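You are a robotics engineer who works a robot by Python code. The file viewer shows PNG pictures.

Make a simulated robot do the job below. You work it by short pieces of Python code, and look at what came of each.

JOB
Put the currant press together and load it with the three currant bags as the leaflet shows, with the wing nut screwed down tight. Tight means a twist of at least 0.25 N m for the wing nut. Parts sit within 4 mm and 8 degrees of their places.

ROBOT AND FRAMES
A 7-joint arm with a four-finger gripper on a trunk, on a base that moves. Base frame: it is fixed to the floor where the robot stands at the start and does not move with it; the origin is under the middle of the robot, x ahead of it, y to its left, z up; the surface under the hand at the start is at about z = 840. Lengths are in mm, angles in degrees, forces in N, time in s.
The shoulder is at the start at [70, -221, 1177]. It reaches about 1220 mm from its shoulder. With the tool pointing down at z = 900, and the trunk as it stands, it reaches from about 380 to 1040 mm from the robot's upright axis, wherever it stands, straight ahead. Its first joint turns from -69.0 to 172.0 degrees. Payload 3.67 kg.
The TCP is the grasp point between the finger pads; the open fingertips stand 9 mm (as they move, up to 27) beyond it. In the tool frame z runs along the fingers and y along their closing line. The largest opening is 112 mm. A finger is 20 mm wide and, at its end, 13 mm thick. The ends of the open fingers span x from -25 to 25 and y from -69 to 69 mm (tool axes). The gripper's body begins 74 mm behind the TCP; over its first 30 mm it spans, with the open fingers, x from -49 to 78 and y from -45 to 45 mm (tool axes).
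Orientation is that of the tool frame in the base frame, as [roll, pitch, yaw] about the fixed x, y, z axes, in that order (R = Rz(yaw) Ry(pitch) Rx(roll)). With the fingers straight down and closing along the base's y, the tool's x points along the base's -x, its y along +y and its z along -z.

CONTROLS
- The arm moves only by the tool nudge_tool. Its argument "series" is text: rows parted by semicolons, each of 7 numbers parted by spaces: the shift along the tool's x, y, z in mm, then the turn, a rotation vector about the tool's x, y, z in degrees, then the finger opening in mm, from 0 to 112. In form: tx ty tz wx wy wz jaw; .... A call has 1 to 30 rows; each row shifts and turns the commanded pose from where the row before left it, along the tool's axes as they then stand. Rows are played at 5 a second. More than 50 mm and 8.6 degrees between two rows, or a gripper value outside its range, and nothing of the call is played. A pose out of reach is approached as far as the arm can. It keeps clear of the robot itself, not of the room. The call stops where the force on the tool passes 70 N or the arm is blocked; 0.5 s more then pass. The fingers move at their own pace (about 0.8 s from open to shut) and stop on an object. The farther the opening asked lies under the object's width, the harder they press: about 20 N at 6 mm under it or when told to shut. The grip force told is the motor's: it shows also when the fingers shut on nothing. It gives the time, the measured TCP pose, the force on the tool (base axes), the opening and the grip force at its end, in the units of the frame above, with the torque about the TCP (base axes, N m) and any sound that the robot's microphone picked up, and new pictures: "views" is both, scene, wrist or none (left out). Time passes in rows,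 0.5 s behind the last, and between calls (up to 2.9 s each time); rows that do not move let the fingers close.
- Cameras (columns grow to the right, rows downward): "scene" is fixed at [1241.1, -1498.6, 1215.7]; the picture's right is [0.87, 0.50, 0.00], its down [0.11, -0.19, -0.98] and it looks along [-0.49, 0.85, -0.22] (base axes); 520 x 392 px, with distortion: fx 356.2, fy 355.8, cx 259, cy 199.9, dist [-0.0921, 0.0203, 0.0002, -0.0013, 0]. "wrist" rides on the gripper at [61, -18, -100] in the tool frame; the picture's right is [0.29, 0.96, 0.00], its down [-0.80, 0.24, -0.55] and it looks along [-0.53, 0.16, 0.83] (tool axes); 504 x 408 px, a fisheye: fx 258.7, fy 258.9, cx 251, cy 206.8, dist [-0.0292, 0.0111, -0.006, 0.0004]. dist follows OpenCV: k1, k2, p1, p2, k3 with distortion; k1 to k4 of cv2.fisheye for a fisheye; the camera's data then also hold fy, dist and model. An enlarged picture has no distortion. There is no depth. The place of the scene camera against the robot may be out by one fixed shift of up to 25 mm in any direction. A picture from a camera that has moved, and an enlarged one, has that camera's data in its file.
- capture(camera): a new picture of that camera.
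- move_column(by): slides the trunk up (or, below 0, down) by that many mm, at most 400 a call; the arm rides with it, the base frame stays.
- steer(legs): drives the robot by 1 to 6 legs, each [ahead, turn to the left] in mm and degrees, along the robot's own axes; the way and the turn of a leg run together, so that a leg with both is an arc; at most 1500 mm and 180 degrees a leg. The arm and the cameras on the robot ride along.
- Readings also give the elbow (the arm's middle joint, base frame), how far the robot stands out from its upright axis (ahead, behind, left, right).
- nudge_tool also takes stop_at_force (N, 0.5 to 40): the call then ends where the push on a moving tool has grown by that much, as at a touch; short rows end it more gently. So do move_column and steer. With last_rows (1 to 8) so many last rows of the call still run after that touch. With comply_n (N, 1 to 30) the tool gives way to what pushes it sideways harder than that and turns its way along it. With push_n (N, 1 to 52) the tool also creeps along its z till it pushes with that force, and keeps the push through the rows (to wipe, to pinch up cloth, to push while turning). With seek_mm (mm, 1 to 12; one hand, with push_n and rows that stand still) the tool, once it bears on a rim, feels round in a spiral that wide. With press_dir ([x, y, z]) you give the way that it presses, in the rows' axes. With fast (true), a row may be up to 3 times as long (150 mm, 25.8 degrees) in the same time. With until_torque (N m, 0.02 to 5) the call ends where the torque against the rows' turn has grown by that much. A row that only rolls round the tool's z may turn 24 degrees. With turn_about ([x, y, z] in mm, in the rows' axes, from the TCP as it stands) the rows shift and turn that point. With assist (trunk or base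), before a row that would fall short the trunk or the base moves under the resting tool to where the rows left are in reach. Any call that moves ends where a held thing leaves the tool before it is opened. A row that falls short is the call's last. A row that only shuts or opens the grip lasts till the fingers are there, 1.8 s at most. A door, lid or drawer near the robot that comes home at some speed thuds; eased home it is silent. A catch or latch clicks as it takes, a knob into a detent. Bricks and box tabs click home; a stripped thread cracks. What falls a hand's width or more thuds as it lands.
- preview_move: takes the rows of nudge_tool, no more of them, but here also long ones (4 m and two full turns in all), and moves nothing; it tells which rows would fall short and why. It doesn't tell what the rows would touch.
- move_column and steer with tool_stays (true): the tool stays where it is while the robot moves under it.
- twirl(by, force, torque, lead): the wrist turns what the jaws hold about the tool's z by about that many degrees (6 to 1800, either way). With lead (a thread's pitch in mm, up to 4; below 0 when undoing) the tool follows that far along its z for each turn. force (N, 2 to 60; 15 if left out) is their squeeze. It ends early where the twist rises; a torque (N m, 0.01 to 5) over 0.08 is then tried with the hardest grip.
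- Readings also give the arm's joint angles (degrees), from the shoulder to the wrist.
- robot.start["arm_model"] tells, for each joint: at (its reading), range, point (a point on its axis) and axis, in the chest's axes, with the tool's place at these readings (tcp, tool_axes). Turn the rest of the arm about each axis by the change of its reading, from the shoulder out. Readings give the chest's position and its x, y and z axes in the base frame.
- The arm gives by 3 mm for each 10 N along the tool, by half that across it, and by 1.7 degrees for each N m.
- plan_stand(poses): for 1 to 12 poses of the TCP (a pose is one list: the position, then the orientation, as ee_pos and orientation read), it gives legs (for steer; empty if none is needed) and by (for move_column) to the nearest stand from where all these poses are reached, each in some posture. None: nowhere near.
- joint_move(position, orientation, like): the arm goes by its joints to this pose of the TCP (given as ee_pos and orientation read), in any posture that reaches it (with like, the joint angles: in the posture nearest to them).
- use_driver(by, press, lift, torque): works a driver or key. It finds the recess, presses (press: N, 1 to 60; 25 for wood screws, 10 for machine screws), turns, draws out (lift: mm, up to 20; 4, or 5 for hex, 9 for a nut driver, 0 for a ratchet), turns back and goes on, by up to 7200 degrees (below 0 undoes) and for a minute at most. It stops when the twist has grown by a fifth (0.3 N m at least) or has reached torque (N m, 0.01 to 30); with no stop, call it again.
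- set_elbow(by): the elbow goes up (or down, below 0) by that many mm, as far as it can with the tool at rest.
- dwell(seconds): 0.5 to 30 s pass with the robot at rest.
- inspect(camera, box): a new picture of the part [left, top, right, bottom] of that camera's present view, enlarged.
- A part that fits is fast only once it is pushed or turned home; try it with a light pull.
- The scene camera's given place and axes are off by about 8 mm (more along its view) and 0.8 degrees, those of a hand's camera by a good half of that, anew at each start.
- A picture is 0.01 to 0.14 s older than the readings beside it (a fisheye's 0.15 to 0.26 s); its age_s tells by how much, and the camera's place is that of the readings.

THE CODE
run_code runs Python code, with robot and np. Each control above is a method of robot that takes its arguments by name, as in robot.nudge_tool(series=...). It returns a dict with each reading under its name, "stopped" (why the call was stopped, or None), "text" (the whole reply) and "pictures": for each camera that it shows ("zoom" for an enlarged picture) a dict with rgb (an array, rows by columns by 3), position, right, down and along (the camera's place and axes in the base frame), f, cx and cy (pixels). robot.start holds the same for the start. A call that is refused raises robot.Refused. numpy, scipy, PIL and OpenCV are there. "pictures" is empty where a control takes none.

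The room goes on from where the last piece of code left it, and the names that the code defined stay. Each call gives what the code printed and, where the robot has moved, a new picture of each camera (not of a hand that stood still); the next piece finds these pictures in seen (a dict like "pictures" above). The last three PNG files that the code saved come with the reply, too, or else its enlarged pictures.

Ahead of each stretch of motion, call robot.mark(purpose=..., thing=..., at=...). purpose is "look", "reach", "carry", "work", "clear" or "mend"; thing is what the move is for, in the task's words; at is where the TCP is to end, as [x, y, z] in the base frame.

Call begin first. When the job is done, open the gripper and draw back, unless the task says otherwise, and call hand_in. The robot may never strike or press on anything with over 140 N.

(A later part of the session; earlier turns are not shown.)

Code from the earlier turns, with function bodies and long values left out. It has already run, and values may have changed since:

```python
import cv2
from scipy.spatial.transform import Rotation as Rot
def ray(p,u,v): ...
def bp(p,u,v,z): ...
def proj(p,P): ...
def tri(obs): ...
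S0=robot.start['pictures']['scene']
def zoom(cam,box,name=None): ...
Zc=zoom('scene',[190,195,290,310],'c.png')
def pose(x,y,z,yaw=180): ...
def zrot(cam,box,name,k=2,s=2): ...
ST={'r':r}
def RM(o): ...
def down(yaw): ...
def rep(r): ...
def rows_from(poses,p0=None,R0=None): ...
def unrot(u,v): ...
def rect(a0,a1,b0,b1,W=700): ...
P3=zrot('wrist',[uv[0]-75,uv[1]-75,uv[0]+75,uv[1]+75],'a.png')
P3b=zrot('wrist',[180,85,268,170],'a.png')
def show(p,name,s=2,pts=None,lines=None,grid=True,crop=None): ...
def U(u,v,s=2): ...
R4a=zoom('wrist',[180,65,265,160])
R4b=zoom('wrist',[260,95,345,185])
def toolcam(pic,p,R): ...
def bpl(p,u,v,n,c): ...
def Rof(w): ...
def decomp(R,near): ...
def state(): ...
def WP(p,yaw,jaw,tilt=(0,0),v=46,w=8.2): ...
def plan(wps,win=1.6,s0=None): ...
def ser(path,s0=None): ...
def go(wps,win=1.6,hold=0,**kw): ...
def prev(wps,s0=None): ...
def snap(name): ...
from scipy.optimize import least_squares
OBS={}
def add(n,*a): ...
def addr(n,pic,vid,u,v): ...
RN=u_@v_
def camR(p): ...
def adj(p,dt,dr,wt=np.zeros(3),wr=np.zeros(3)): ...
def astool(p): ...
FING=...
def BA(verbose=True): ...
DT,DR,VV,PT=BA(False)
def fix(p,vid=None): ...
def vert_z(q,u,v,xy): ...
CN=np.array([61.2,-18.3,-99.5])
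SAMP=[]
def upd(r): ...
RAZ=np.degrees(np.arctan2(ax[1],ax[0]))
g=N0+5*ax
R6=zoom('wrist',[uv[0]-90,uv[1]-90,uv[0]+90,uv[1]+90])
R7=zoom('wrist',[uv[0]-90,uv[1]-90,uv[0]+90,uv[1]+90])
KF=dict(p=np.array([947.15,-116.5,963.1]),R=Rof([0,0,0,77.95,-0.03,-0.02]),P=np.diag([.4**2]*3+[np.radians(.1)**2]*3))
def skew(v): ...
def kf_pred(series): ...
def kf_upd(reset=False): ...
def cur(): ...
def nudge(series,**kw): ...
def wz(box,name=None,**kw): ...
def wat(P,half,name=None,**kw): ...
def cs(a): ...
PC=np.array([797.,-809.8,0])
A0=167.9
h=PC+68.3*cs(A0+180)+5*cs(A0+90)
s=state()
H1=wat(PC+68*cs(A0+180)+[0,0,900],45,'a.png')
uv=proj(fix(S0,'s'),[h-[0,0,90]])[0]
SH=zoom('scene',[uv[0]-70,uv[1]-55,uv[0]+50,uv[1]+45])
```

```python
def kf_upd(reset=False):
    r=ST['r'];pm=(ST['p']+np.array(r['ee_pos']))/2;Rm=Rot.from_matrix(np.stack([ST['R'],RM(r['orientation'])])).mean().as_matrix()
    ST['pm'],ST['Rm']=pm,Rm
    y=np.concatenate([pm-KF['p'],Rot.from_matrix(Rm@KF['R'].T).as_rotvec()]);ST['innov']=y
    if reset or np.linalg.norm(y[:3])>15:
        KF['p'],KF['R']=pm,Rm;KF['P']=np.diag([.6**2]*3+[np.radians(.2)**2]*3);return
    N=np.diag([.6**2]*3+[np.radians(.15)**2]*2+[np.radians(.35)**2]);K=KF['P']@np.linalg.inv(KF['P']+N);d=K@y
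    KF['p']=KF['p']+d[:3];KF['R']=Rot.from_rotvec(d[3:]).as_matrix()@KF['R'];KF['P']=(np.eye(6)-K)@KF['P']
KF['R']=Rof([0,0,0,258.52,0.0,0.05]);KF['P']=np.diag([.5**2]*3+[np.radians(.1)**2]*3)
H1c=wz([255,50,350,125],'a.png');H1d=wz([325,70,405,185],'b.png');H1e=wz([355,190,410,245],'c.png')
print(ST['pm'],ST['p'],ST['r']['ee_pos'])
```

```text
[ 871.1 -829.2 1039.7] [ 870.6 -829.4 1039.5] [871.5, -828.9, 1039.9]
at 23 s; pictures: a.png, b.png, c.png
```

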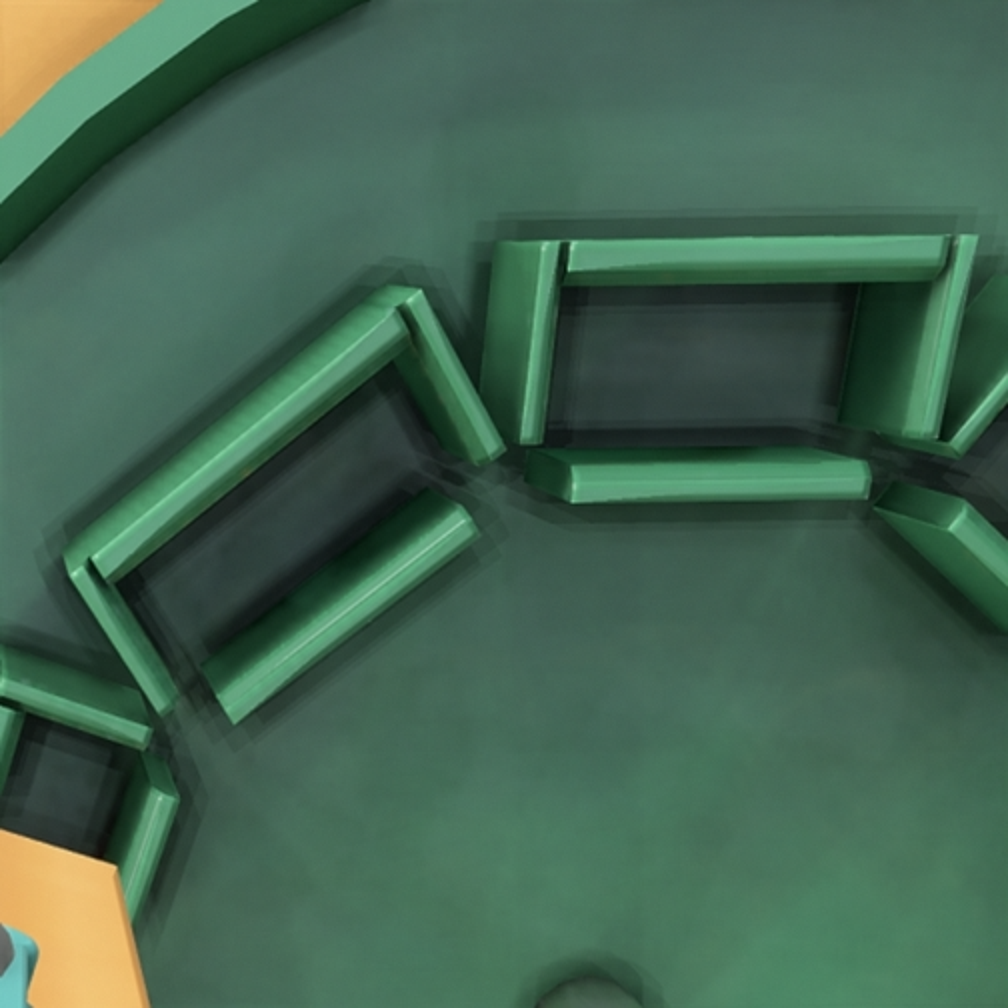

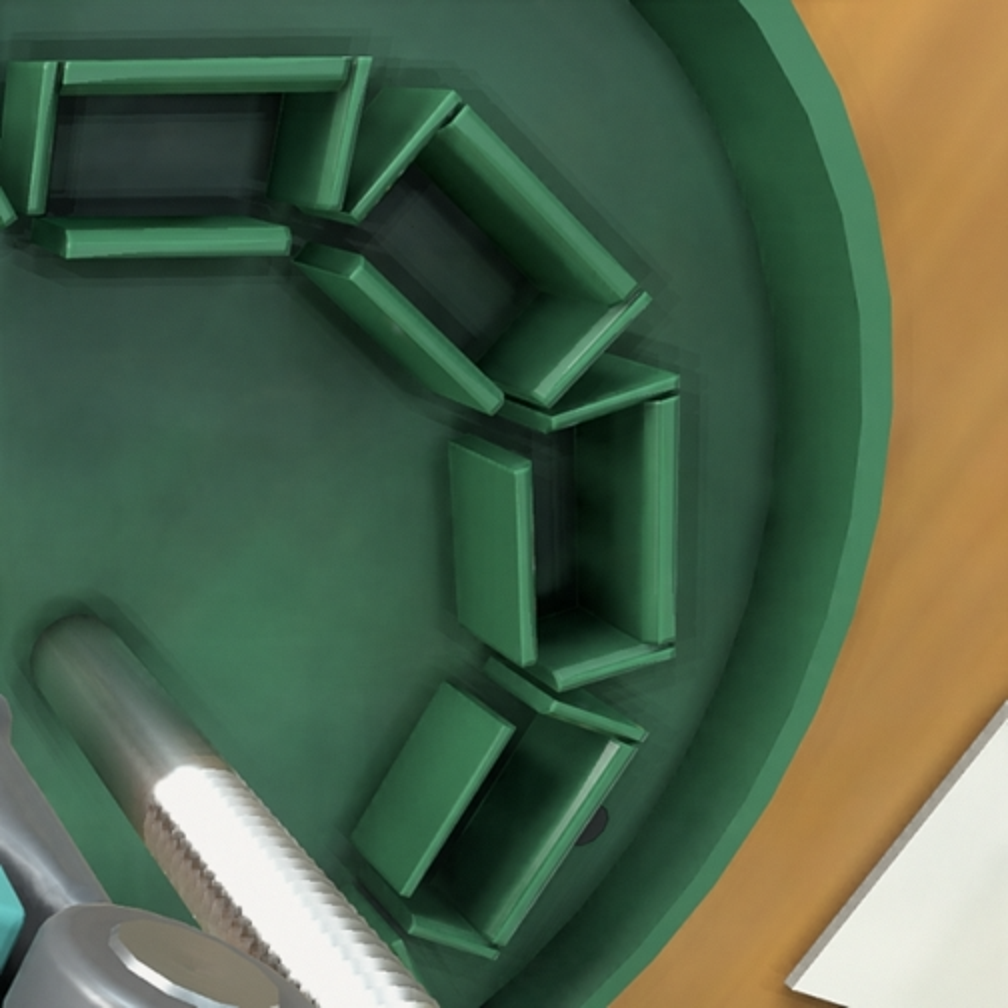

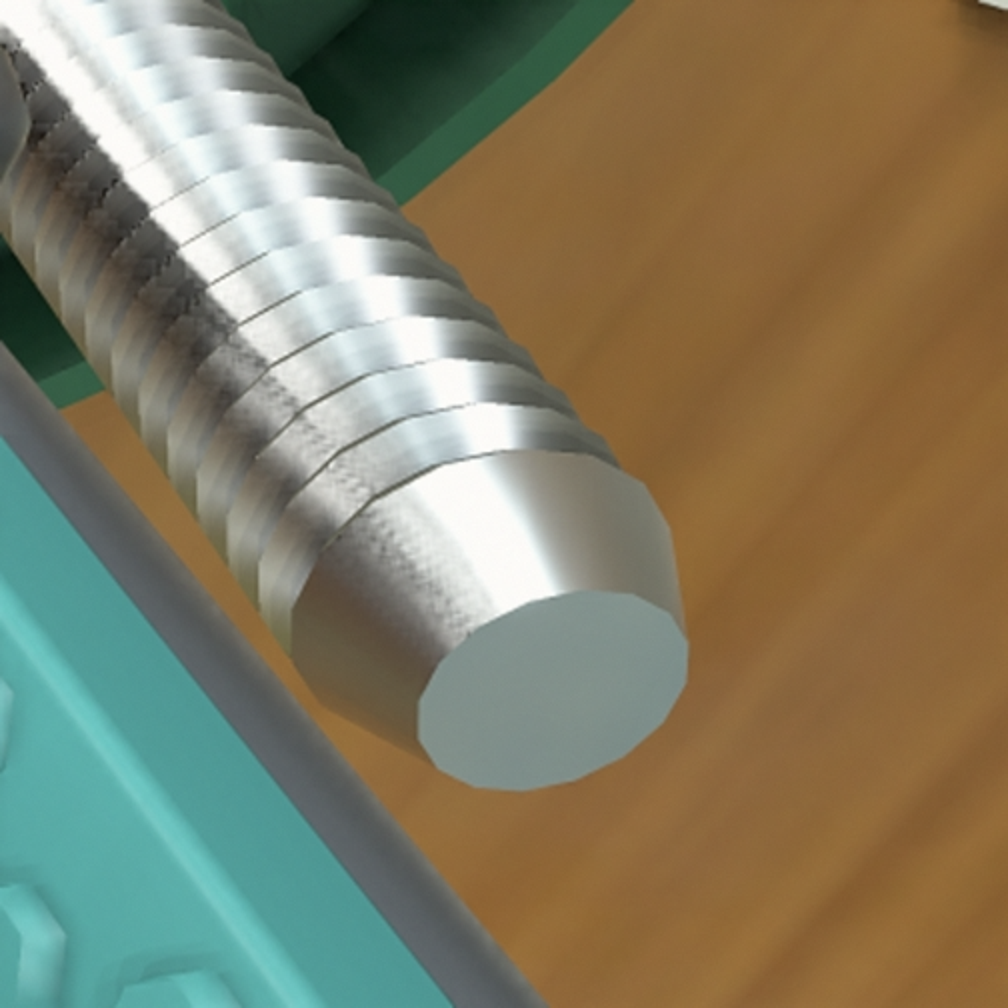

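```python
MOBS=[]
def madd(pic,vid,kind,lst,rot=False):
    for k,sg,u,v in lst: MOBS.append((pic,vid,kind,k,sg,*(unrot(u,v) if rot else U(u,v))))
madd(H1c,8,'i',[(4,1,228,716),(4,-1,473,523),(3,1,571,487),(3,-1,868,485),(5,-1,168,795)])
madd(H1d,8,'i',[(2,1,358,262),(2,-1,500,403),(1,1,527,462),(1,-1,531,662),(0,1,512,730),(0,-1,408,893)])
madd(H1c,8,'o',[(4,1,92,563),(4,-1,398,310),(3,1,569,247),(3,-1,948,241)])
madd(H1d,8,'o',[(2,1,465,110),(2,-1,636,283),(1,1,672,399),(1,-1,669,642),(0,1,633,749),(0,-1,499,945)])
madd(H1c,8,'s',[(4,1,167,709),(4,-1,492,455),(3,1,531,443),(3,-1,933,437),(5,-1,150,738)])
madd(P3b,3,'i',[(0,-1,458,630),(0,1,627,615),(9,-1,250,554),(9,1,401,620),(8,-1,146,413),(8,1,213,524),(1,-1,675,596),(1,1,780,508),(3,-1,783,322),(3,1,693,229),(6,-1,300,176),(6,1,195,239),(5,1,340,160),(4,-1,657,201)],True)
madd(P3b,3,'o',[(0,-1,462,730),(0,1,677,708),(9,-1,180,628),(9,1,370,715),(4,-1,706,152),(4,1,546,98),(5,1,310,101),(1,-1,760,678),(1,1,883,562)],True)
madd(SH,'s','i',[(4,-1,430,620),(4,1,528,614),(3,-1,309,604),(3,1,395,619),(9,1,375,470),(8,-1,571,483),(8,1,490,473),(0,-1,349,478),(0,1,280,503)])
madd(H1e,8,'top',[(0,0,553,690)]);madd(SH,'s','top',[(0,0,441,80)]);madd(P3,3,'top',[(0,0,386,134)],True)
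madd(P3b,3,'base',[(0,0,465,452)],True);madd(SH,'s','base',[(0,0,447,609)]);madd(H1d,8,'base',[(0,0,82,664)])
OBS.pop('spin');OBS.pop('spinbase')
def mpt(m,kind,k,sg):
    c=np.array([m[0],m[1],0])
    if kind=='top': return c+[0,0,m[10]]
    if kind=='base': return c+[0,0,m[11]]
    i={'i':4,'o':6,'s':8}[kind];a=m[3]+36*k
    return c+m[i]*cs(a)+sg*m[i+1]*cs(a+90)+[0,0,m[2]]
M0=np.array([800,-810,897,167.9,59,14.5,78,18,62,19,1041,876.])
def BA(verbose=False):
    names=list(OBS);vids=sorted({o[1] for n in names for o in OBS[n]}|{o[1] for o in MOBS},key=str)
    X0=np.array([tri([(o[0],o[2],o[3]) for o in OBS[n]])[0] for n in names])
    def unpack(x): return x[:3],x[3:6],x[6:10],x[10:22],x[22:22+6*len(vids)].reshape(-1,6),x[22+6*len(vids):].reshape(-1,3)
    def f(x,det=False):
        dt,dr,fg,m,V,X=unpack(x);res=[];info=[];cache={}
        def cam(pic,vid):
            if id(pic) not in cache:
                w=V[vids.index(vid)];cache[id(pic)]=adj(pic,np.zeros(3),np.zeros(3),w[:3],w[3:]) if vid=='s' else adj(pic,dt,dr,w[:3],w[3:])
            return cache[id(pic)]
        for n,P in zip(names,X):
            for pic,vid,u,v in OBS[n]:
                e=proj(cam(pic,vid),P)[0]-[u,v];res+=list(e);info.append((n,vid,e))
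        for pic,vid,kind,k,sg,u,v in MOBS:
            e=proj(cam(pic,vid),mpt(m,kind,k,sg))[0]-[u,v];res+=list(e/1.5);info.append((kind+str(k*sg),vid,e))
        for pic,uv,k,s in FING:
            P=[np.sign(k)*fg[abs(k)-1],s*fg[2],fg[3]];e=proj(adj(astool(pic),dt,dr),P)[0]-U(*uv);res+=list(e/3.0);info.append(('fing',k*10+s,e))
        res+=[(fg[0]-24.7)/0.5,(fg[1]-5.2)/0.5,(fg[2]-56)/0.7,(fg[3]-8.5)/1.0]
        res+=list(dt/4)+list(dr/0.4)
        for vid,w in zip(vids,V):
            sg=[25,25,25,1,1,1] if vid=='s' else [3,3,.6,.08,.08,.3] if vid in (0,3) else [.6,.6,.6,.07,.07,.07]
            res+=list(w/np.array(sg))
        return info if det else np.array(res)
    x0=np.concatenate([DT,DR,[24.7,5.2,56,8.5],M0,np.concatenate([VV.get(v,np.zeros(6)) for v in vids]),X0.ravel()])
    s=least_squares(f,x0,loss='soft_l1',f_scale=1.5,max_nfev=25);dt,dr,fg,m,V,X=unpack(s.x)
    cov=np.linalg.inv(s.jac.T@s.jac);sd=np.sqrt(np.diag(cov))
    with np.printoptions(precision=2):
        print('dt',dt,'tool',RN@dt,'dr',dr,'fg',fg,'sd',sd[:6]);print('model',m,'\n sd',sd[10:22])
        for vid,w in zip(vids,V):print(vid,w)
        for n,vid,e in f(s.x,True):
            if np.linalg.norm(e)>3: print('  res',n,vid,e)
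        if verbose:
            for n,P in zip(names,X):print(n,P)
    return dt,dr,dict(zip(vids,V)),dict(zip(names,X)),m
DT,DR,VV,PT,M0=BA(True)
```

```text
dt [-3.46  0.96  7.57] tool [-5.78 -1.88  5.77] dr [0.12 0.01 0.06] fg [24.83  5.19 56.12 13.02] sd [0.4  1.54 2.16 0.11 0.12 0.11]
model [ 799.02 -813.32  892.15  167.94   59.63   14.32   79.     17.35   63.47   18.92 1036.15  870.83] 
 sd [0.71 1.01 2.69 0.14 0.23 0.1  0.31 0.12 0.28 0.17 2.56 2.91]
0 [ 0.13 -0.   -0.18 -0.03 -0.   -0.  ]
3 [-1.73  1.55  0.92  0.01 -0.11  0.05]
4 [-1.25 -0.08 -0.6  -0.01  0.17  0.01]
5 [ 0.71  1.77 -2.58  0.06 -0.03 -0.01]
6 [ 1.05  2.69 -1.47  0.02 -0.02  0.04]
8 [ 0.19  0.86  0.03  0.06 -0.04  0.01]
s [-7.54 19.05 13.12 -0.2  -0.23 -0.17]
  res N0sm 0 [ 2.93 -2.03]
  res i2 8 [-0.77  3.12]
  res o-2 8 [0.2  3.15]
  res s-3 8 [-3.55 -0.55]
  res i8 s [-0.23 -3.6 ]
  res base0 s [-0.03 -3.03]
  res base0 8 [-4.05 -2.97]
hub [ 782.92 -152.73  871.19]
washer [ 644.66 -148.55  849.48]
nut [ 849.47 -264.02  863.74]
N0sp [ 943.19 -102.01  945.34]
N0sm [ 936.54 -134.85  945.84]
N0tp [ 955.95 -106.44  965.69]
N0tm [ 950.19 -135.95  965.39]
N1sp [ 932.18 -156.08  945.55]
N1sm [ 925.61 -188.97  945.7 ]
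N1tp [ 945.01 -160.23  965.73]
N1tm [ 939.19 -189.42  966.12]
N2sp [ 921.07 -210.06  945.55]
N2sm [ 914.33 -243.07  945.66]
N2tp [ 933.79 -214.37  965.92]
N2tm [ 928.31 -243.55  965.66]
N3sp [ 910.06 -264.05  945.85]
N3tp [ 922.52 -268.56  966.08]
N4sm [ 892.   -351.7   946.68]
N4tp [ 911.6  -322.55  966.13]
F0sp [1011.89 -116.02  945.15]
F0tp [1024.75 -120.38  965.83]
F4sm [ 960.53 -364.97  946.22]
F4tp [ 979.93 -336.13  966.21]
tube [ 912.53 -433.42  916.22]
at 23 s; pictures: none, as the robot has not moved
```

```python
def BA(verbose=False,skip=()):
    O={n:[o for o in OBS[n] if o[1] not in skip] for n in OBS};O={n:o for n,o in O.items() if len(o)>1}
    MO=[o for o in MOBS if o[1] not in skip]
    names=list(O);vids=sorted({o[1] for n in names for o in O[n]}|{o[1] for o in MO},key=str)
    X0=np.array([tri([(o[0],o[2],o[3]) for o in O[n]])[0] for n in names])
    def unpack(x): return x[:3],x[3:6],x[6:10],x[10:22],x[22:22+6*len(vids)].reshape(-1,6),x[22+6*len(vids):].reshape(-1,3)
    def rob(e):
        n2=e@e/4+1e-9;return e*np.sqrt(2*(np.sqrt(1+n2)-1)/n2)
    def f(x,det=False):
        dt,dr,fg,m,V,X=unpack(x);res=[];info=[];cache={}
        def cam(pic,vid):
            if id(pic) not in cache:
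                w=V[vids.index(vid)];cache[id(pic)]=adj(pic,np.zeros(3),np.zeros(3),w[:3],w[3:]) if vid=='s' else adj(pic,dt,dr,w[:3],w[3:])
            return cache[id(pic)]
        for n,P in zip(names,X):
            for pic,vid,u,v in O[n]:
                e=proj(cam(pic,vid),P)[0]-[u,v];res+=list(rob(e));info.append((n,vid,e))
        for pic,vid,kind,k,sg,u,v in MO:
            e=proj(cam(pic,vid),mpt(m,kind,k,sg))[0]-[u,v];res+=list(rob(e/1.5));info.append((kind+str(k*sg),vid,e))
        for pic,uv,k,s in FING:
            P=[np.sign(k)*fg[abs(k)-1],s*fg[2],fg[3]];e=proj(adj(astool(pic),dt,dr),P)[0]-U(*uv);res+=list(e/3.0);info.append(('fing',k*10+s,e))
        res+=[(fg[0]-24.7)/0.5,(fg[1]-5.2)/0.5,(fg[2]-56)/0.7,(fg[3]-8.5)/1.0]
        res+=list(dt/4)+list(dr/0.4)
        for vid,w in zip(vids,V):
            sg=[25,25,25,1,1,1] if vid=='s' else [3,3,.6,.08,.08,.3] if vid in (0,3) else [.6,.6,.6,.07,.07,.07]
            res+=list(w/np.array(sg))
        return info if det else np.array(res)
    x0=np.concatenate([np.array([-3.8,3.6,3.6]),[0,0,.3],[24.7,5.2,56,8.5],M0,np.zeros(6*len(vids)),X0.ravel()])
    s=least_squares(f,x0,method='lm');dt,dr,fg,m,V,X=unpack(s.x)
    cov=np.linalg.pinv(s.jac.T@s.jac);sd=np.sqrt(np.diag(cov))
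    with np.printoptions(precision=2):
        print('cost',s.cost,len(s.fun)-len(s.x),'dt',dt,'tool',RN@dt,'dr',dr,'fg',fg,'sd',sd[:6]);print('model',m,'\n sd',sd[10:22])
        for vid,w in zip(vids,V):print(vid,w)
        for n,vid,e in f(s.x,True):
            if np.linalg.norm(e)>3: print('  res',n,vid,e)
        if verbose:
            for n,P in zip(names,X):print(n,P)
        else: print(X[names.index('N0sp')],X[names.index('washer')])
    return dt,dr,dict(zip(vids,V)),dict(zip(names,X)),m
DT,DR,VV,PT,M0=BA()
_=BA(skip=(6,))
_=BA(skip=('s',))
```

```text
cost 55.759097673580335 196 dt [-3.52  3.66  3.2 ] tool [-5.63 -1.98  0.63] dr [-0.05 -0.05  0.23] fg [24.81  5.19 56.22  8.04] sd [0.37 0.56 1.05 0.09 0.1  0.09]
model [ 798.51 -813.08  895.84  167.76   59.92   14.39   79.39   17.43   63.8    19.03 1040.3   873.7 ] 
 sd [0.66 0.71 1.27 0.12 0.21 0.1  0.27 0.11 0.25 0.15 1.09 1.43]
0 [ 0.89 -1.69 -0.12 -0.01  0.01  0.09]
3 [-1.34  2.39  0.7   0.03 -0.08 -0.04]
4 [-0.41 -0.26  0.14 -0.01  0.02  0.01]
5 [-0.01 -0.1  -0.58  0.02  0.   -0.03]
6 [ 0.34  0.1   0.27 -0.02 -0.    0.02]
8 [ 0.1   0.23 -0.42 -0.   -0.02  0.  ]
s [-7.58 17.78 11.49  0.23 -0.2  -0.11]
  res N0sm 0 [ 2.74 -2.1 ]
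  res i2 8 [-0.69  3.07]
  res o-2 8 [0.24 3.01]
  res s-3 8 [-3.28 -0.74]
  res base0 8 [-4.6 -3.9]
[ 942.28 -104.04  954.12] [ 645.73 -149.7   858.94]
cost 52.957183903613405 184 dt [-3.51  3.63  3.49] tool [-5.75 -1.93  0.89] dr [-0.04 -0.06  0.25] fg [24.78  5.18 56.13  8.1 ] sd [0.37 0.56 1.07 0.09 0.1  0.1 ]
model [ 798.57 -812.95  895.7   167.74   59.89   14.39   79.36   17.42   63.77   19.02 1040.12  873.57] 
 sd [0.66 0.73 1.27 0.12 0.21 0.1  0.27 0.11 0.25 0.15 1.1  1.44]
0 [ 1.18 -1.69 -0.09 -0.01  0.01  0.1 ]
3 [-1.34  2.57  0.69  0.03 -0.08 -0.04]
4 [-0.35 -0.28  0.18 -0.01  0.02  0.01]
5 [ 0.25 -0.   -0.39  0.01 -0.01 -0.02]
8 [ 0.11  0.24 -0.4   0.   -0.03  0.  ]
s [-7.78 17.82 11.24  0.23 -0.2  -0.13]
  res i2 8 [-0.69  3.07]
  res o-2 8 [0.24 3.01]
  res s-3 8 [-3.29 -0.74]
  res base0 8 [-4.61 -3.89]
[ 942.54 -104.05  954.01] [ 646.09 -149.67  858.9 ]
cost 48.87862280213076 154 dt [-3.74  3.46  3.32] tool [-5.6  -2.22  0.84] dr [-0.11  0.04  0.21] fg [24.8   5.19 56.21  8.11] sd [0.41 0.58 1.12 0.1  0.12 0.11]
model [ 798.49 -813.17  896.47  167.82   59.83   14.37   79.25   17.39   63.69   19.   1040.4   875.08] 
 sd [0.67 0.74 1.48 0.15 0.25 0.11 0.33 0.12 0.29 0.16 1.17 1.75]
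0 [ 0.64 -2.4  -0.   -0.02  0.    0.14]
3 [-1.18  1.86  0.64  0.03 -0.07 -0.07]
4 [-0.3  -0.23  0.03 -0.02  0.01  0.02]
5 [-0.08 -0.05 -0.69  0.03 -0.01 -0.03]
6 [ 0.35  0.09  0.32 -0.02 -0.    0.02]
8 [ 0.05  0.22 -0.29 -0.   -0.02  0.  ]
  res N0sm 0 [ 2.8 -2. ]
  res i2 8 [-0.55  3.02]
  res o-2 8 [0.29 3.01]
  res s-3 8 [-3.14 -0.74]
  res base0 8 [-4.19 -3.21]
[ 942.21 -103.88  954.47] [ 645.8  -150.1   858.15]
at 23 s; pictures: none, as the robot has not moved
```

```python
PC=np.array([M0[0],M0[1],0]);A0=M0[3];RS=(M0[4]+M0[6])/2;ZT=M0[2];ZF=M0[11]
q=fix(H1,8);qs=fix(SH,'s')
b1,e1=tri([(q,*U(402,403)),(qs,*U(615,521))]);b2,e2=tri([(q,*U(566,454)),(qs,*U(581,510))]);print(b1,e1,b2,e2,np.linalg.norm(b1-b2))
tp,tR=H1['tp']+VV[8][:3],H1['tR']
print('tool',tR.T@(b1-tp),tR.T@(b2-tp))
qt=adj(astool(H1),DT,DR)
for z in (111,112,113,114): print(z,bp(qt,*U(402,403),z),bp(qt,*U(566,454),z))
qt=adj(astool(R7),DT,DR)
for uv in [(651,519),(530,793),(610,512),(500,785),(557,371),(636,391)]:
    print(uv,[bp(qt,*U(*uv),z) for z in ((-12,-11) if uv[1]>500 else (8.3,9.3))])
def socket_lines(k):
    a=A0+36*k;o=PC+[0,0,ZT];r,t=cs(a),cs(a+90)
    return [[o+M0[4]*r-M0[5]*t,o+M0[4]*r+M0[5]*t],[o+M0[6]*r-M0[7]*t,o+M0[6]*r+M0[7]*t],[o+M0[8]*r+M0[9]*t,o+M0[6]*r+M0[9]*t],[o+M0[8]*r-M0[9]*t,o+M0[6]*r-M0[9]*t]]
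dn=lambda b:[b,[b[0],b[1],ZT]]
show(q,'a.png',lines=socket_lines(5)+socket_lines(4)+[dn(b1),dn(b2)])
for b in (b1,b2): print('radial, tangential',(b-PC)@cs(A0+180)-RS,(b-PC)@cs(A0+270))
```

```text
[ 874.8 -842.6  928. ] [0.25335475026213916, 0.25335475026223836] [ 861.4 -839.4  927.4] [0.14579890113501728, 0.145798901134965] 13.762725976532943
tool [ 12.5  -6.6 111.3] [ 12.1   7.1 111.9]
111 [ 12.4  -6.7 111. ] [ 12.4   7.2 111. ]
112 [ 12.2  -6.7 112. ] [ 12.2   7.3 112. ]
113 [ 12.   -6.6 113. ] [ 12.    7.5 113. ]
114 [ 11.8  -6.5 114. ] [ 11.8   7.6 114. ]
(651, 519) [array([ 11.4,   6.2, -12. ]), array([ 10.9,   6.5, -11. ])]
(530, 793) [array([-18.2,   5.8, -12. ]), array([-19. ,   6.1, -11. ])]
(610, 512) [array([ 11.1,   3. , -12. ]), array([ 10.5,   3.2, -11. ])]
(500, 785) [array([-18.,   3., -12.]), array([-18.9,   3.2, -11. ])]
(557, 371) [array([12.9, -0.9,  8.3]), array([12.5, -0.8,  9.3])]
(636, 391) [array([13.1,  6.5,  8.3]), array([12.7,  6.7,  9.3])]
radial, tangential 11.179169446601037 -12.629022386941978
radial, tangential -2.569791842403376 -12.401288472545053
at 23 s; pictures: a.png
```

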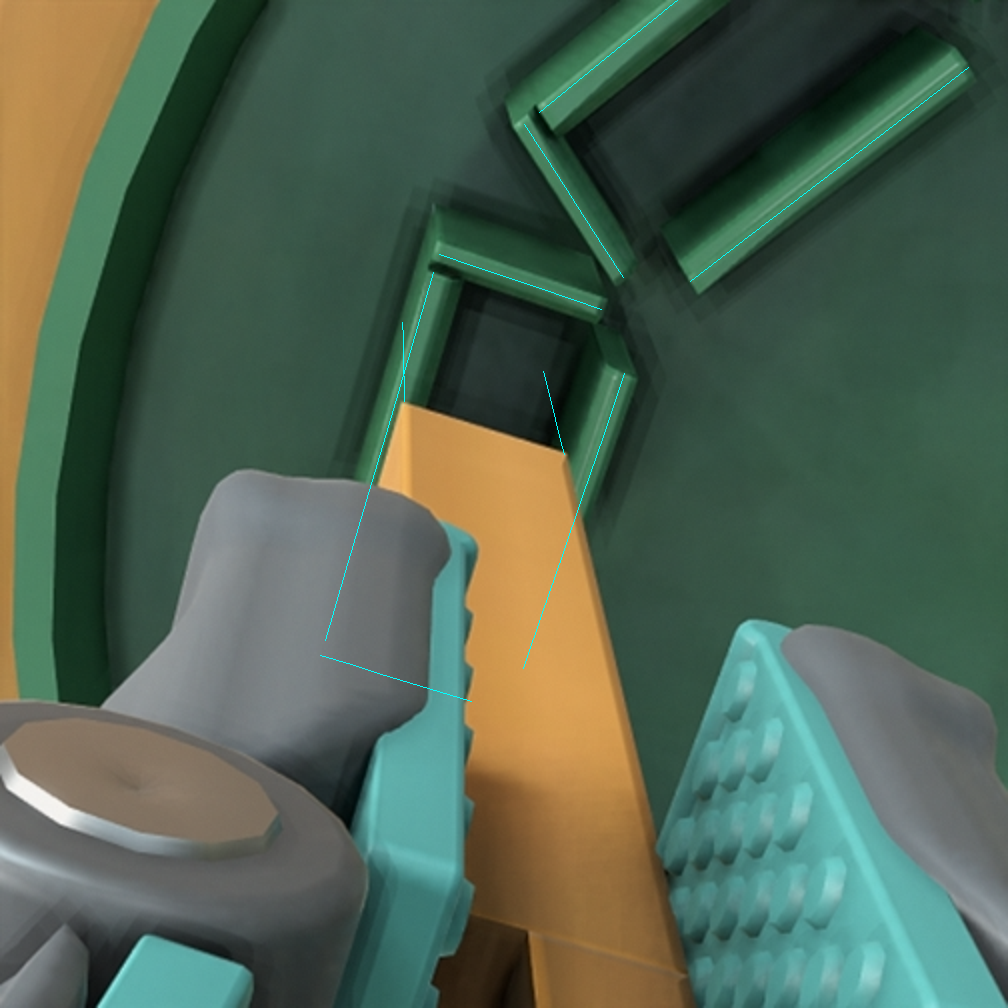

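```python
s=state();t=s[:3]-4.3*cs(A0+180)-4.2*cs(A0+270)
r=go([WP([t[0],t[1],s[2]-20],A0+90,6,v=10),WP([t[0],t[1],s[2]-57],A0+90,6,v=4.5)],win=0.6,stop_at_force=6)
print(state())
H2=wat(PC+RS*cs(A0+180)+[0,0,900],45,'a.png',lines=socket_lines(5))
SH2=zoom('scene',[195,215,290,295]);show(SH2,'b.png')
```

```text
t 26.5 pos [864.1, -831.3, 988.9] ori [179.8, 0.0, -102.6] F [-0.1, -1.4, -0.3] T [-0.08, 0.0, 0.0] w 13.9 gf 15.4 stop stopped in row 11: the force on the tool changed by as much as was asked; the commanded pose now lies on the row's line, as far along as the tool got
   J [134.0, 58.7, 26.9, 82.4, -64.5, -71.4, -70.1]
    ["joints allow a turn about the tool's z of: [320.0, -100.0]", "stopped in row 11: the force on the tool changed by as much as was asked; the commanded pose now lies on the row's line, as far along as the tool got"]
   innov [-2.4  0.2  6.1] ['-0.01', '0.19', '-0.33']
   rows ok; reading-target [-2.4  0.2  6.1 -0.3 -0.   0.2]
[ 863.6 -832.2  988.8  257.4   -0.     0.2    6. ]
at 26 s; pictures: scene, wrist, a.png, b.png
```

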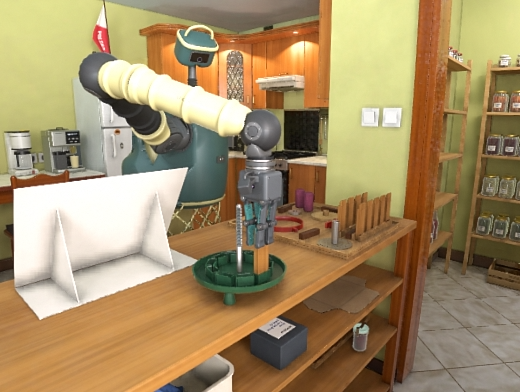

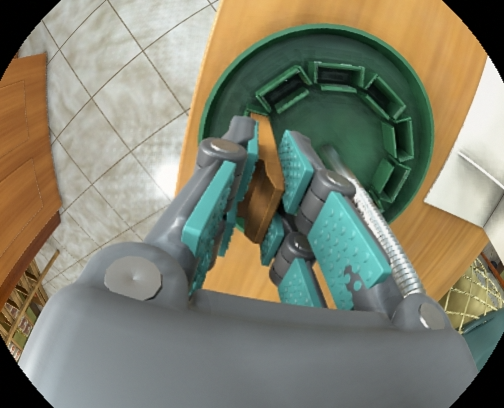

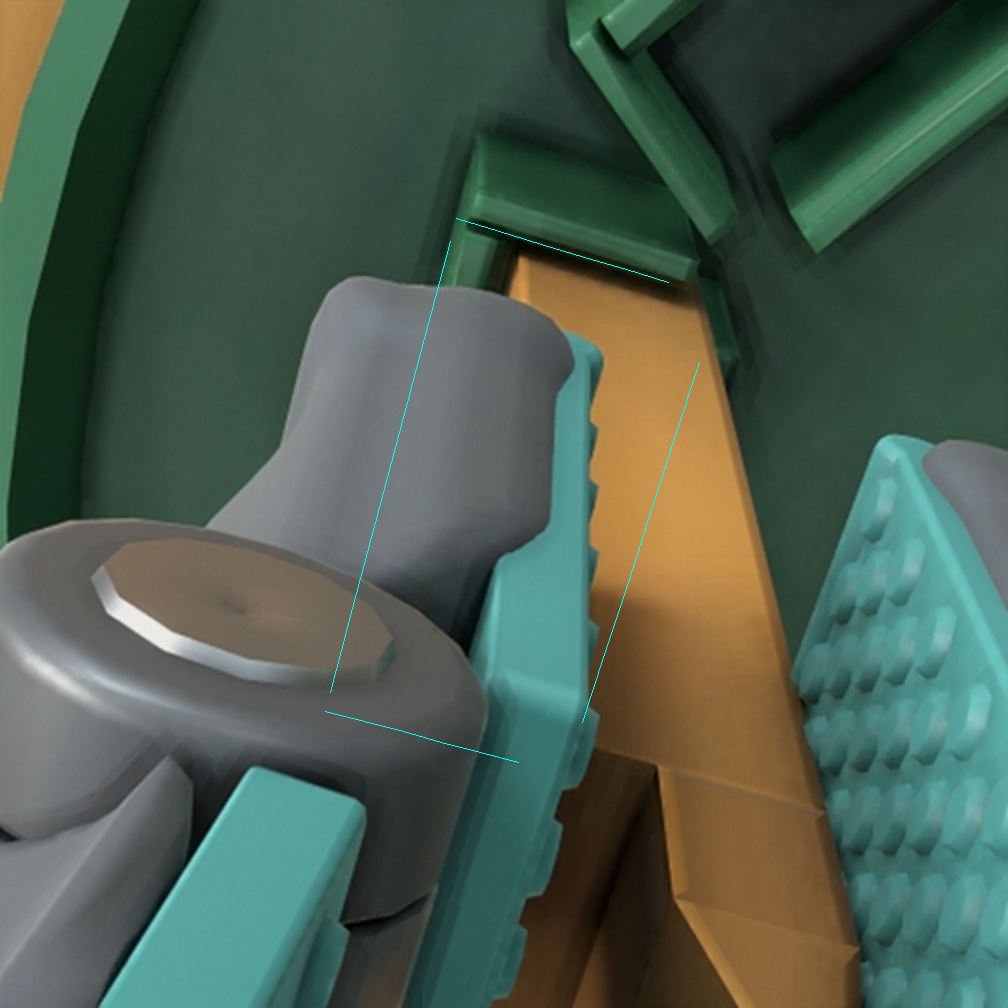

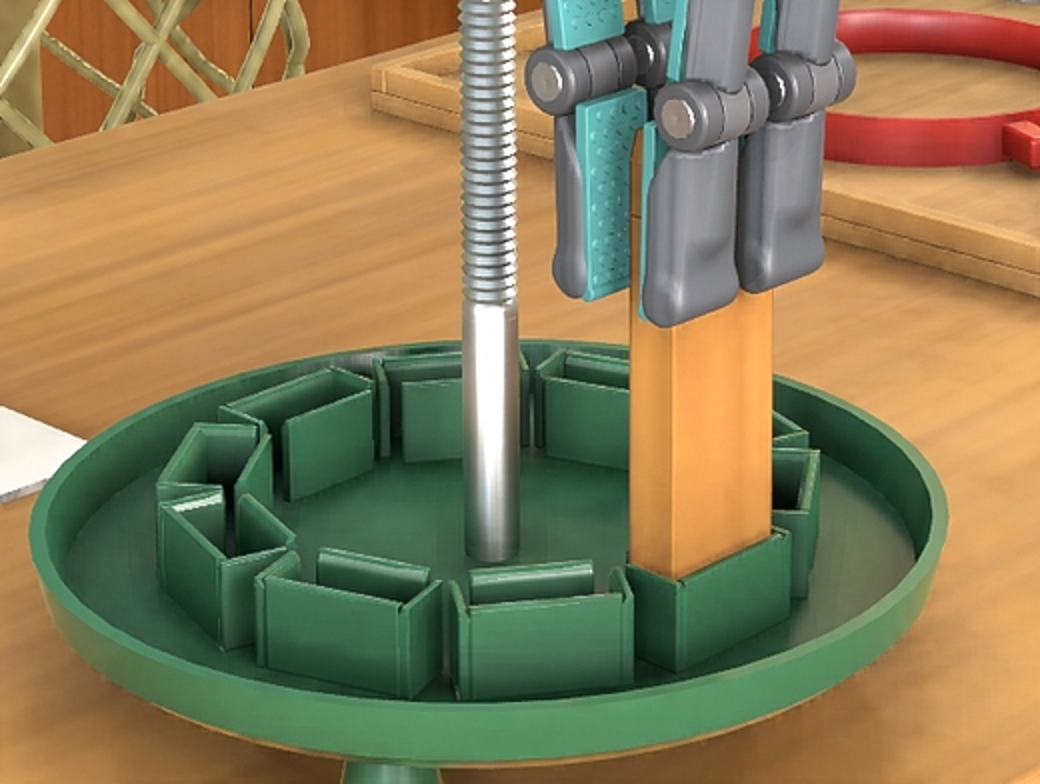

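```python
def press_shift():
    z=zoom('scene',[190,195,290,310]);out=[]
    g=lambda a:cv2.cvtColor(a,cv2.COLOR_RGB2GRAY).astype(np.float32)
    for (x0,y0,x1,y1) in [(195,330,255,380),(92,240,135,300),(385,240,425,300)]:
        m=cv2.matchTemplate(g(z['rgb'])[y0-8:y1+8,x0-8:x1+8],g(Zc['rgb'])[y0:y1,x0:x1],cv2.TM_CCOEFF_NORMED);_,v,_,l=cv2.minMaxLoc(m);out.append((l[0]-8,l[1]-8,round(v,2)))
    print('press shift px (0.63 mm each)',out)
press_shift()
KF['R']=Rof([0,0,0,257.75,0,0.05]);KF['p']=np.array([864.9,-832.3,988.8]);KF['P']=np.diag([.7**2]*3+[np.radians(.1)**2]*3)
def nudge(series,**kw):
    kw.setdefault('views','wrist')
    r=robot.nudge_tool(series=series,**kw); upd(r)
    if r['stopped'] and 'stopped in row' in r['stopped']:
        n=int(r['stopped'].split('stopped in row')[1].split(':')[0]);rows=series.split(';')[:n];kf_pred(';'.join(rows))
        d=KF['R']@np.array([float(x) for x in rows[-1].split()[:3]]);d=d/max(np.linalg.norm(d),1e-6)
        KF['P'][:3,:3]+=np.outer(d,d)*100+np.eye(3)*0.3
        w=np.array([float(x) for x in rows[-1].split()[3:6]]);w=KF['R']@np.radians(w);KF['P'][3:,3:]+=np.outer(w,w)*4
        kf_upd()
    else:
        kf_pred(series);kf_upd(reset=bool(r['stopped']) or any(k in kw for k in ('push_n','comply_n','seek_mm')))
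    rep(r); print('   innov',np.round(ST['innov'][:3],1),['%.2f'%x for x in np.degrees(ST['innov'][3:])]); return r
def rep(r):
    print('t',r['time_s'],'pos',r['ee_pos'],'ori',r['orientation'],'F',r['wrist_force'],'T',r['torque'],'w',r['grip_width'],'gf',r['grip_force'],'J7',r['joint angles'][6])
    known=('time_s','ee_pos','orientation','wrist_force','torque:','grip_width','grip_force','joint angles','elbow','trunk travel','robot x','stands out','chest ','joints allow')
    ex=[l[:220] for l in r['text'].split('\n') if not l.startswith(known)]
    if ex: print('   ',ex)
def go(wps,win=1.6,hold=0,**kw):
    s0=state(); path=plan(wps,win,s0); path+= [path[-1]]*hold
    while path:
        part,path=path[:30],path[30:]
        r=nudge(ser(part,s0),**kw); s0=part[-1]
        ST['yaw']=part[-1][3];ST['jaw']=part[-1][6];ST['cmd']=part[-1]
        if r['stopped']: break
    return r
ax=PT['N0sp']-PT['N3sp'];ax[2]=0;ax/=np.linalg.norm(ax);nx=np.array([ax[1],-ax[0],0]);RAZ=np.degrees(np.arctan2(ax[1],ax[0]));print(RAZ)
qa,qb=fix(R4a,4),fix(R4b,4)
tops={'N0':(qb,(809,779),(675,728)),'N1':(qb,(566,683),(422,628)),'N2':(qb,(294,574),(133,510)),'N3':(qa,(829,728),(668,665)),'N4':(qa,(521,603),(338,528)),
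'F0':(qb,(549,977),(422,936)),'F1':(qb,(319,899),(182,854)),'F2':(qb,(67,814),None),'F3':(qa,(651,970),(503,918)),'F4':(qa,(376,875),(212,819))}
STV={}
for n,(q,a,b) in tops.items():
    A=bp(q,*U(*a),974.1);B=bp(q,*U(*b),974.1) if b else A-29.6*ax
    STV[n]=(A+B)/2-6.3*nx;print(n,STV[n],round(np.linalg.norm(A-B),1),round((STV[n]-STV['N0'])@ax,1),round((STV[n]-STV['N0'])@nx,1))
print((PT['N0sp']+PT['N0sm'])/2+6.9*nx)
```

```text
press shift px (0.63 mm each) [(0, 0, 1.0), (0, 0, 1.0), (0, 0, 0.96)]
78.2396362551252
N0 [ 945.3 -121.8  974.1] 30.6 0.0 0.0
N1 [ 934.8 -175.   974.1] 29.6 -54.3 0.5
N2 [ 923.6 -229.1  974.1] 29.8 -109.5 0.6
N3 [ 912.3 -282.8  974.1] 29.4 -164.4 0.5
N4 [ 900.8 -336.7  974.1] 29.6 -219.5 0.2
F0 [1014.1 -135.4  974.1] 31.0 0.7 70.1
F1 [1002.8 -189.7  974.1] 30.5 -54.8 70.1
F2 [ 991.6 -243.3  974.1] 29.6 -109.6 70.1
F3 [ 980.3 -297.1  974.1] 30.4 -164.5 70.0
F4 [ 969.  -350.5  974.1] 29.9 -219.1 69.8
[ 945.7 -121.8  954.1]
at 26 s; pictures: 100_zoom.png
```

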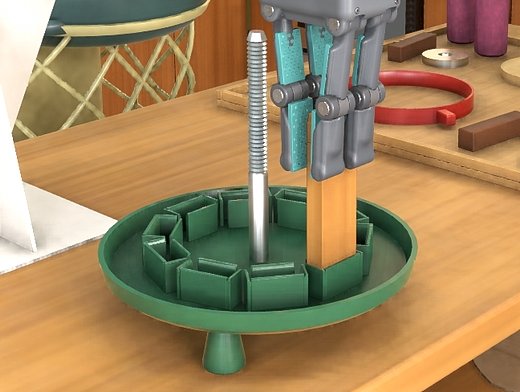

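```python
for n in STV: STV[n]=np.array([945.6,-121.7,974.1])-54.85*int(n[1])*ax+(69.8 if n[0]=='F' else 0.1)*nx
RACK=set(STV)-{'N0'};PLACED={5}
def obstacles(skip=()):
    B=[]
    for n in RACK:
        if n not in skip: B.append((n,STV[n]*[1,1,0]+[0,0,912],RAZ,(16.7,7,62)))
    for k in PLACED:
        if k not in skip: B.append(('k%d'%k,PC+RS*cs(A0+36*k)+[0,0,938],A0+36*k+90,(16.7,7,62)))
    B+=[('spindle',PC+[0,0,958],0,(7,7,82.5))]+[b for b in EXTRA if b[0] not in skip]
    return B
EXTRA=[('tube',np.array([912.5,-432.5,886]),0,(11,11,37)),('leaflet',np.array([552,-946,1090]),77.4,(216,8,12))]
def grid(xs,ys,zs): return np.array([[x,y,z] for x in xs for y in ys for z in zs],float)
def handpts(j):
    tip=np.interp(j,[0,14,44,80,112],[27,27,25.3,19,9]);h=j/2
    return np.vstack([grid(np.linspace(-24.8,24.8,7),[-h-13,-h-6,-h,h,h+6,h+13],[tip,tip-15,tip-30]),grid([-26,-13,0,13,26],[-h-22,-h-3,h+3,h+22],[tip-45,tip-60]),grid(np.linspace(-49,78,10),np.linspace(-45,45,8),[-74])])
def clear(wps,held=None,skip=(),win=1.6,s0=None):
    s0=state() if s0 is None else s0;path=[s0]+plan(wps,win,s0);best={}
    for a,b in zip(path[:-1],path[1:]):
        for f in np.linspace(0,1,8)[1:]:
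            q=a+(b-a)*f;pts=handpts(max(q[6],14 if held is not None else 0))
            if held is not None: pts=np.vstack([pts,held])
            P=pts@Rof(q).T+q[:3]
            for n,c,az,h in obstacles(skip):
                d=P-c;l=np.abs(np.stack([d@cs(az),d@cs(az+90),d[:,2]],1))-h
                m=(np.linalg.norm(np.maximum(l,0),axis=1)+np.minimum(l.max(1),0)).min();best[n]=min(best.get(n,999),m)
    print('   rows',len(path)-1,'clear',{n:round(v,1) for n,v in best.items() if v<25});return min(best.values())
def lst(p): return [round(float(x),1) for x in p]
def fetch_stave(n,opt,no,off=5.,zg=963.):
    yaw=RAZ if opt=='A' else RAZ+180;g=STV[n]+off*cs(yaw);g[2]=zg;s=state()
    robot.mark(purpose='clear',thing='stave %d'%(no-1),at=lst([s[0],s[1],1090]))
    w1=[WP(s[:3],s[3],28),WP(s[:3]+[0,0,1],s[3],28,v=0.55),WP([s[0],s[1],1035],s[3],28,v=25),WP([s[0],s[1],1100],s[3],30)]
    w2=[WP([g[0],g[1],1060],yaw,34),WP([g[0],g[1],1005],yaw,34,v=30),WP(g,yaw,34,v=22)]
    assert clear(w1+w2,skip=(LASTK,))>1.5
    path=plan(w1+w2);i=next(i for i,q in enumerate(path) if np.linalg.norm(q[:2]-s[:2])>5)
    robot.mark(purpose='reach',thing='stave %d'%no,at=lst(g))
    r=go(w1+w2);assert not r['stopped']
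    e=g-ST['pm'];e=0.5*e+0.5*(g-state()[:3]);print('   pick residual',e);assert np.linalg.norm(e)<7
    s=state();r=go([WP(s[:3]+e,yaw,20,v=5),WP(s[:3]+e,yaw,6)],win=0.5,hold=2)
    assert 11<r['grip_width']<16 and not r['stopped'];RACK.discard(n)
    print('   offset by readings',(ST['pm']-STV[n])@cs(yaw),'z',ST['pm'][2])
HELD=grid([-21.7,-5,11.7],[-7,7],[111.6,90,70,50,30])
def carry_stave(k,opt,no,off=5.,zh=1030,zc=1140,held=HELD):
    a=A0+36*k;yaw=(a-90)%360 if opt=='A' else (a+90)%360;s=state()
    h=PC+RS*cs(a)+off*cs(yaw);h[2]=zh
    robot.mark(purpose='carry',thing='stave %d'%no,at=lst([h[0],h[1],988]))
    d=yaw-s[3];d1=np.clip(d*0.12,-20,20)
    for z in (zc,1178):
        w=[WP([s[0],s[1],s[2]+35],s[3],6,v=18),WP([s[0],s[1],z],s[3]+d1,6),WP([h[0],h[1],z],yaw,6),WP([h[0],h[1],zh+30],yaw,6,v=36),WP(h,yaw,6,v=22)]
        if clear(w,held=held,skip=[n for n in RACK]+[x for x in PLACED if (x-k)%10 in (1,9)])>18: break
    assert clear(w,held=held)>1.5
    r=go(w);assert not r['stopped'] and r['grip_width']>5
    global HV;HV=wat(PC+RS*cs(a)+12*cs(yaw)+[0,0,900],32,'a.png',lines=socket_lines(k))
LASTK=5
fetch_stave('N1','A',2)
carry_stave(4,'A',2)
```

```text
rows 32 clear {'N1': np.float64(10.0), 'N2': np.float64(20.9), 'spindle': np.float64(24.6)}
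t 34.1 pos [935.9, -170.3, 989.9] ori [-179.9, -0.1, 78.3] F [0.0, 0.3, 0.1] T [0.02, 0.02, 0.01] w 33.1 gf 0.0 J7 126.5
   innov [-0.1 -0.3  0.2] ['0.07', '0.13', '0.04']
t 34.9 pos [935.8, -168.9, 964.8] ori [-179.9, 0.0, 78.3] F [0.0, -0.4, -0.2] T [0.02, 0.01, 0.03] w 33.1 gf 0.1 J7 126.5
   innov [-0.1  1.5  2. ] ['-0.00', '0.07', '0.06']
   pick residual [ 0.1 -0.9 -1.8]
t 35.6 pos [935.8, -169.4, 964.6] ori [-179.9, 0.0, 78.3] F [-0.3, -0.1, 0.7] T [0.0, 0.0, -0.04] w 14.0 gf 15.6 J7 126.4
    ['mean force: [-0.02, -0.24, 1.09]']
   innov [-0.3  1.   1.9] ['0.02', '0.13', '0.00']
   offset by readings 5.499182403107403 z 964.3863658888188
   rows 26 clear {}
   rows 26 clear {'N2': np.float64(18.2), 'k5': np.float64(5.1)}
t 41.9 pos [839.3, -866.5, 1029.3] ori [179.8, 0.1, -138.5] F [-0.1, 0.3, -0.4] T [0.01, 0.0, -0.01] w 14.0 gf 15.4 J7 -38.3
   innov [-1.7  1.8 -0.4] ['0.21', '0.06', '-0.29']
at 42 s; pictures: scene, wrist, a.png
```

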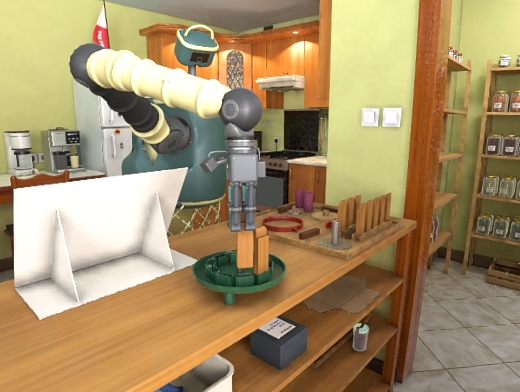

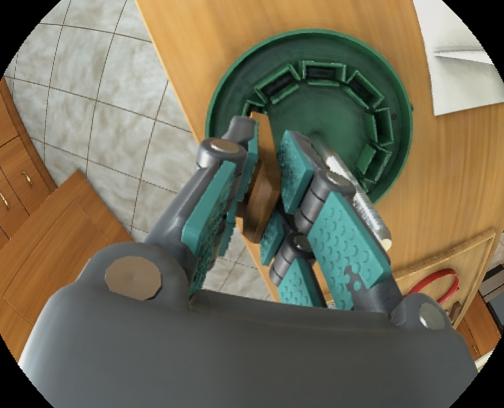

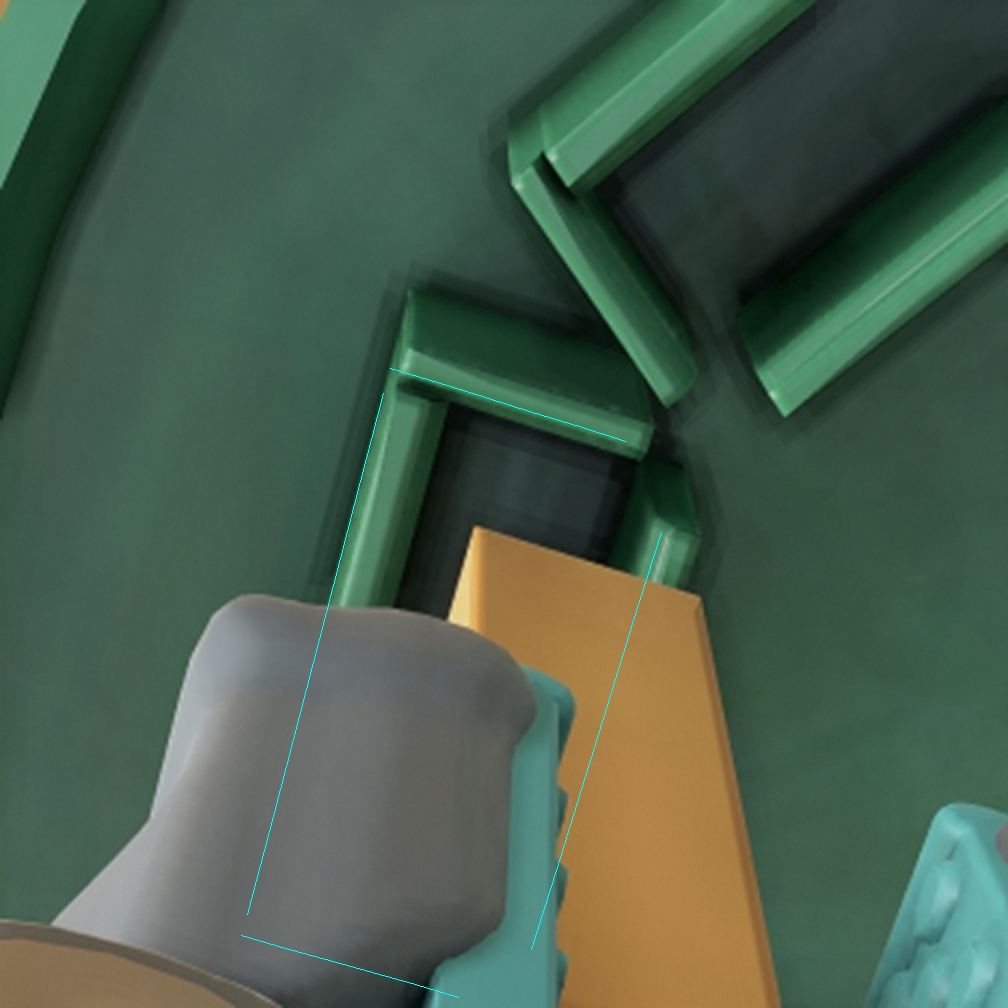

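```python
def insert_stave(k,opt,o_end,i_end,s1,s2,zb,zstop=None):
    a=A0+36*k;sg=-1 if opt=='A' else 1;q=fix(HV);r_,t_=cs(a),cs(a+90)
    d=np.mean([bp(q,*U(*o_end),ZT)-mpt(M0,'o',k,sg)]+([bp(q,*U(*i_end),ZT)-mpt(M0,'i',k,sg)] if i_end else []),0)
    qt=adj(astool(HV),DT,DR);bt=[bp(qt,*U(*s),zb) for s in (s1,s2)];b=np.mean(bt,0)@HV['tR'].T+HV['tp']
    tgt=PC+RS*r_+sg*16.7*t_+d;e=(tgt-b)*[1,1,0]
    print('   socket seen-model',d,'foot in tool',bt,'shift',e)
    s=state();t=s[:3]+e;zend=875.0+zb-1.5
    yaw=s[3]
    r=go([WP([t[0],t[1],ZT+zb+8],yaw,6,v=9),WP([t[0],t[1],zend],yaw,6,v=4.8)],win=0.6,stop_at_force=6)
    zfoot=ST['pm'][2]-zb;print('   foot z',round(zfoot,1));assert zfoot<880.5
    PLACED.add(k)
def release(no,j=28,thing=None):
    s=state();robot.mark(purpose='clear',thing=thing or 'stave %d'%no,at=lst([s[0],s[1],s[2]]))
    r=nudge('0 0 0 0 0 0 %.1f'%j);ST['jaw']=j
def fetch_stave(n,opt,no,off=5.,zg=963.):
    yaw=RAZ if opt=='A' else RAZ+180;g=STV[n]+off*cs(yaw);g[2]=zg;s=state();d1=np.clip((yaw-s[3])*0.06,-9,9)
    for z in (1060,1105):
        w=[WP([s[0],s[1],1035],s[3],28,v=25),WP([s[0],s[1],z],s[3]+d1,30),WP([g[0],g[1],1060],yaw,34),WP([g[0],g[1],1005],yaw,34,v=32),WP(g,yaw,34,v=24)]
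        if clear(w,skip=list(RACK)+[x for x in PLACED if (x-LASTK)%10 in (0,1,9)])>20: break
    assert clear(w,skip=(LASTK,))>1.5
    robot.mark(purpose='reach',thing='stave %d'%no,at=lst(g))
    r=go(w);assert not r['stopped']
    e=g-ST['pm'];e=0.7*e+0.3*(g-state()[:3]);print('   pick residual',e);assert np.linalg.norm(e)<7
    s=state();r=go([WP(s[:3]+e,yaw,20,v=5),WP(s[:3]+e,yaw,6)],win=0.5,hold=2)
    assert 11<r['grip_width']<16 and not r['stopped'];RACK.discard(n)
    ST['zb']=ST['pm'][2]-851.2
    print('   offset by readings',round((ST['pm']-STV[n])@cs(yaw),1),'zb',round(ST['zb'],1))
insert_stave(4,'A',(397,397),(675,535),(478,526),(699,596),113.2)
release(2);LASTK=4
fetch_stave('N2','A',3)
carry_stave(3,'A',3)
```

```text
socket seen-model [-0.6  0.6  0. ] foot in tool [array([ 10.8,  -5.7, 113.2]), array([ 10.7,   8. , 113.2])] shift [ 1.1 -2.8 -0. ]
t 44.5 pos [841.3, -869.7, 989.9] ori [179.8, 0.0, -138.5] F [0.1, 0.1, 0.0] T [-0.01, 0.08, 0.01] w 14.0 gf 16.0 J7 -38.4
    ["stopped in row 9: the force on the tool changed by as much as was asked; the commanded pose now lies on the row's line, as far along as the tool got"]
   innov [ 0.6 -1.   3.7] ['0.11', '0.17', '-0.16']
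   foot z 877.2
t 45.0 pos [841.6, -869.1, 991.5] ori [179.8, 0.0, -138.5] F [0.1, -0.6, -0.3] T [-0.03, 0.01, 0.02] w 28.0 gf 0.0 J7 -38.4
    ['mean force: [0.2, -0.35, 0.21]']
   innov [0.6 0.5 0.8] ['0.14', '0.13', '-0.19']
   rows 25 clear {'spindle': np.float64(5.8)}
   rows 25 clear {}
   rows 25 clear {'N2': np.float64(10.0), 'N3': np.float64(20.9), 'k5': np.float64(5.5)}
t 51.5 pos [922.2, -225.1, 965.0] ori [-179.9, -0.1, 78.4] F [0.2, 1.1, 0.2] T [0.01, 0.01, -0.04] w 33.3 gf 0.0 J7 126.8
   innov [-2.  -1.   1.9] ['0.13', '0.04', '0.16']
   pick residual [ 2.   0.9 -1.9]
t 52.3 pos [925.0, -224.9, 964.6] ori [-179.9, -0.1, 78.4] F [-0.5, -0.5, 1.2] T [-0.03, 0.04, 0.0] w 13.8 gf 16.3 J7 126.6
    ['mean force: [0.23, -0.22, 1.26]']
   innov [-0.4 -1.1  0.8] ['0.12', '0.03', '0.13']
   offset by readings 4.0 zb 112.4
   rows 25 clear {'spindle': np.float64(-4.1)}
   rows 27 clear {}
   rows 27 clear {'N3': np.float64(17.9), 'k4': np.float64(5.1)}
t 58.3 pos [802.4, -881.9, 1027.8] ori [179.9, 0.2, -174.4] F [0.6, 0.4, -0.1] T [-0.02, 0.02, 0.02] w 13.8 gf 15.8 J7 -3.1
   innov [ 2.4  0.3 -1.9] ['0.11', '-0.08', '-0.24']
at 58 s; pictures: scene, wrist, a.png
```

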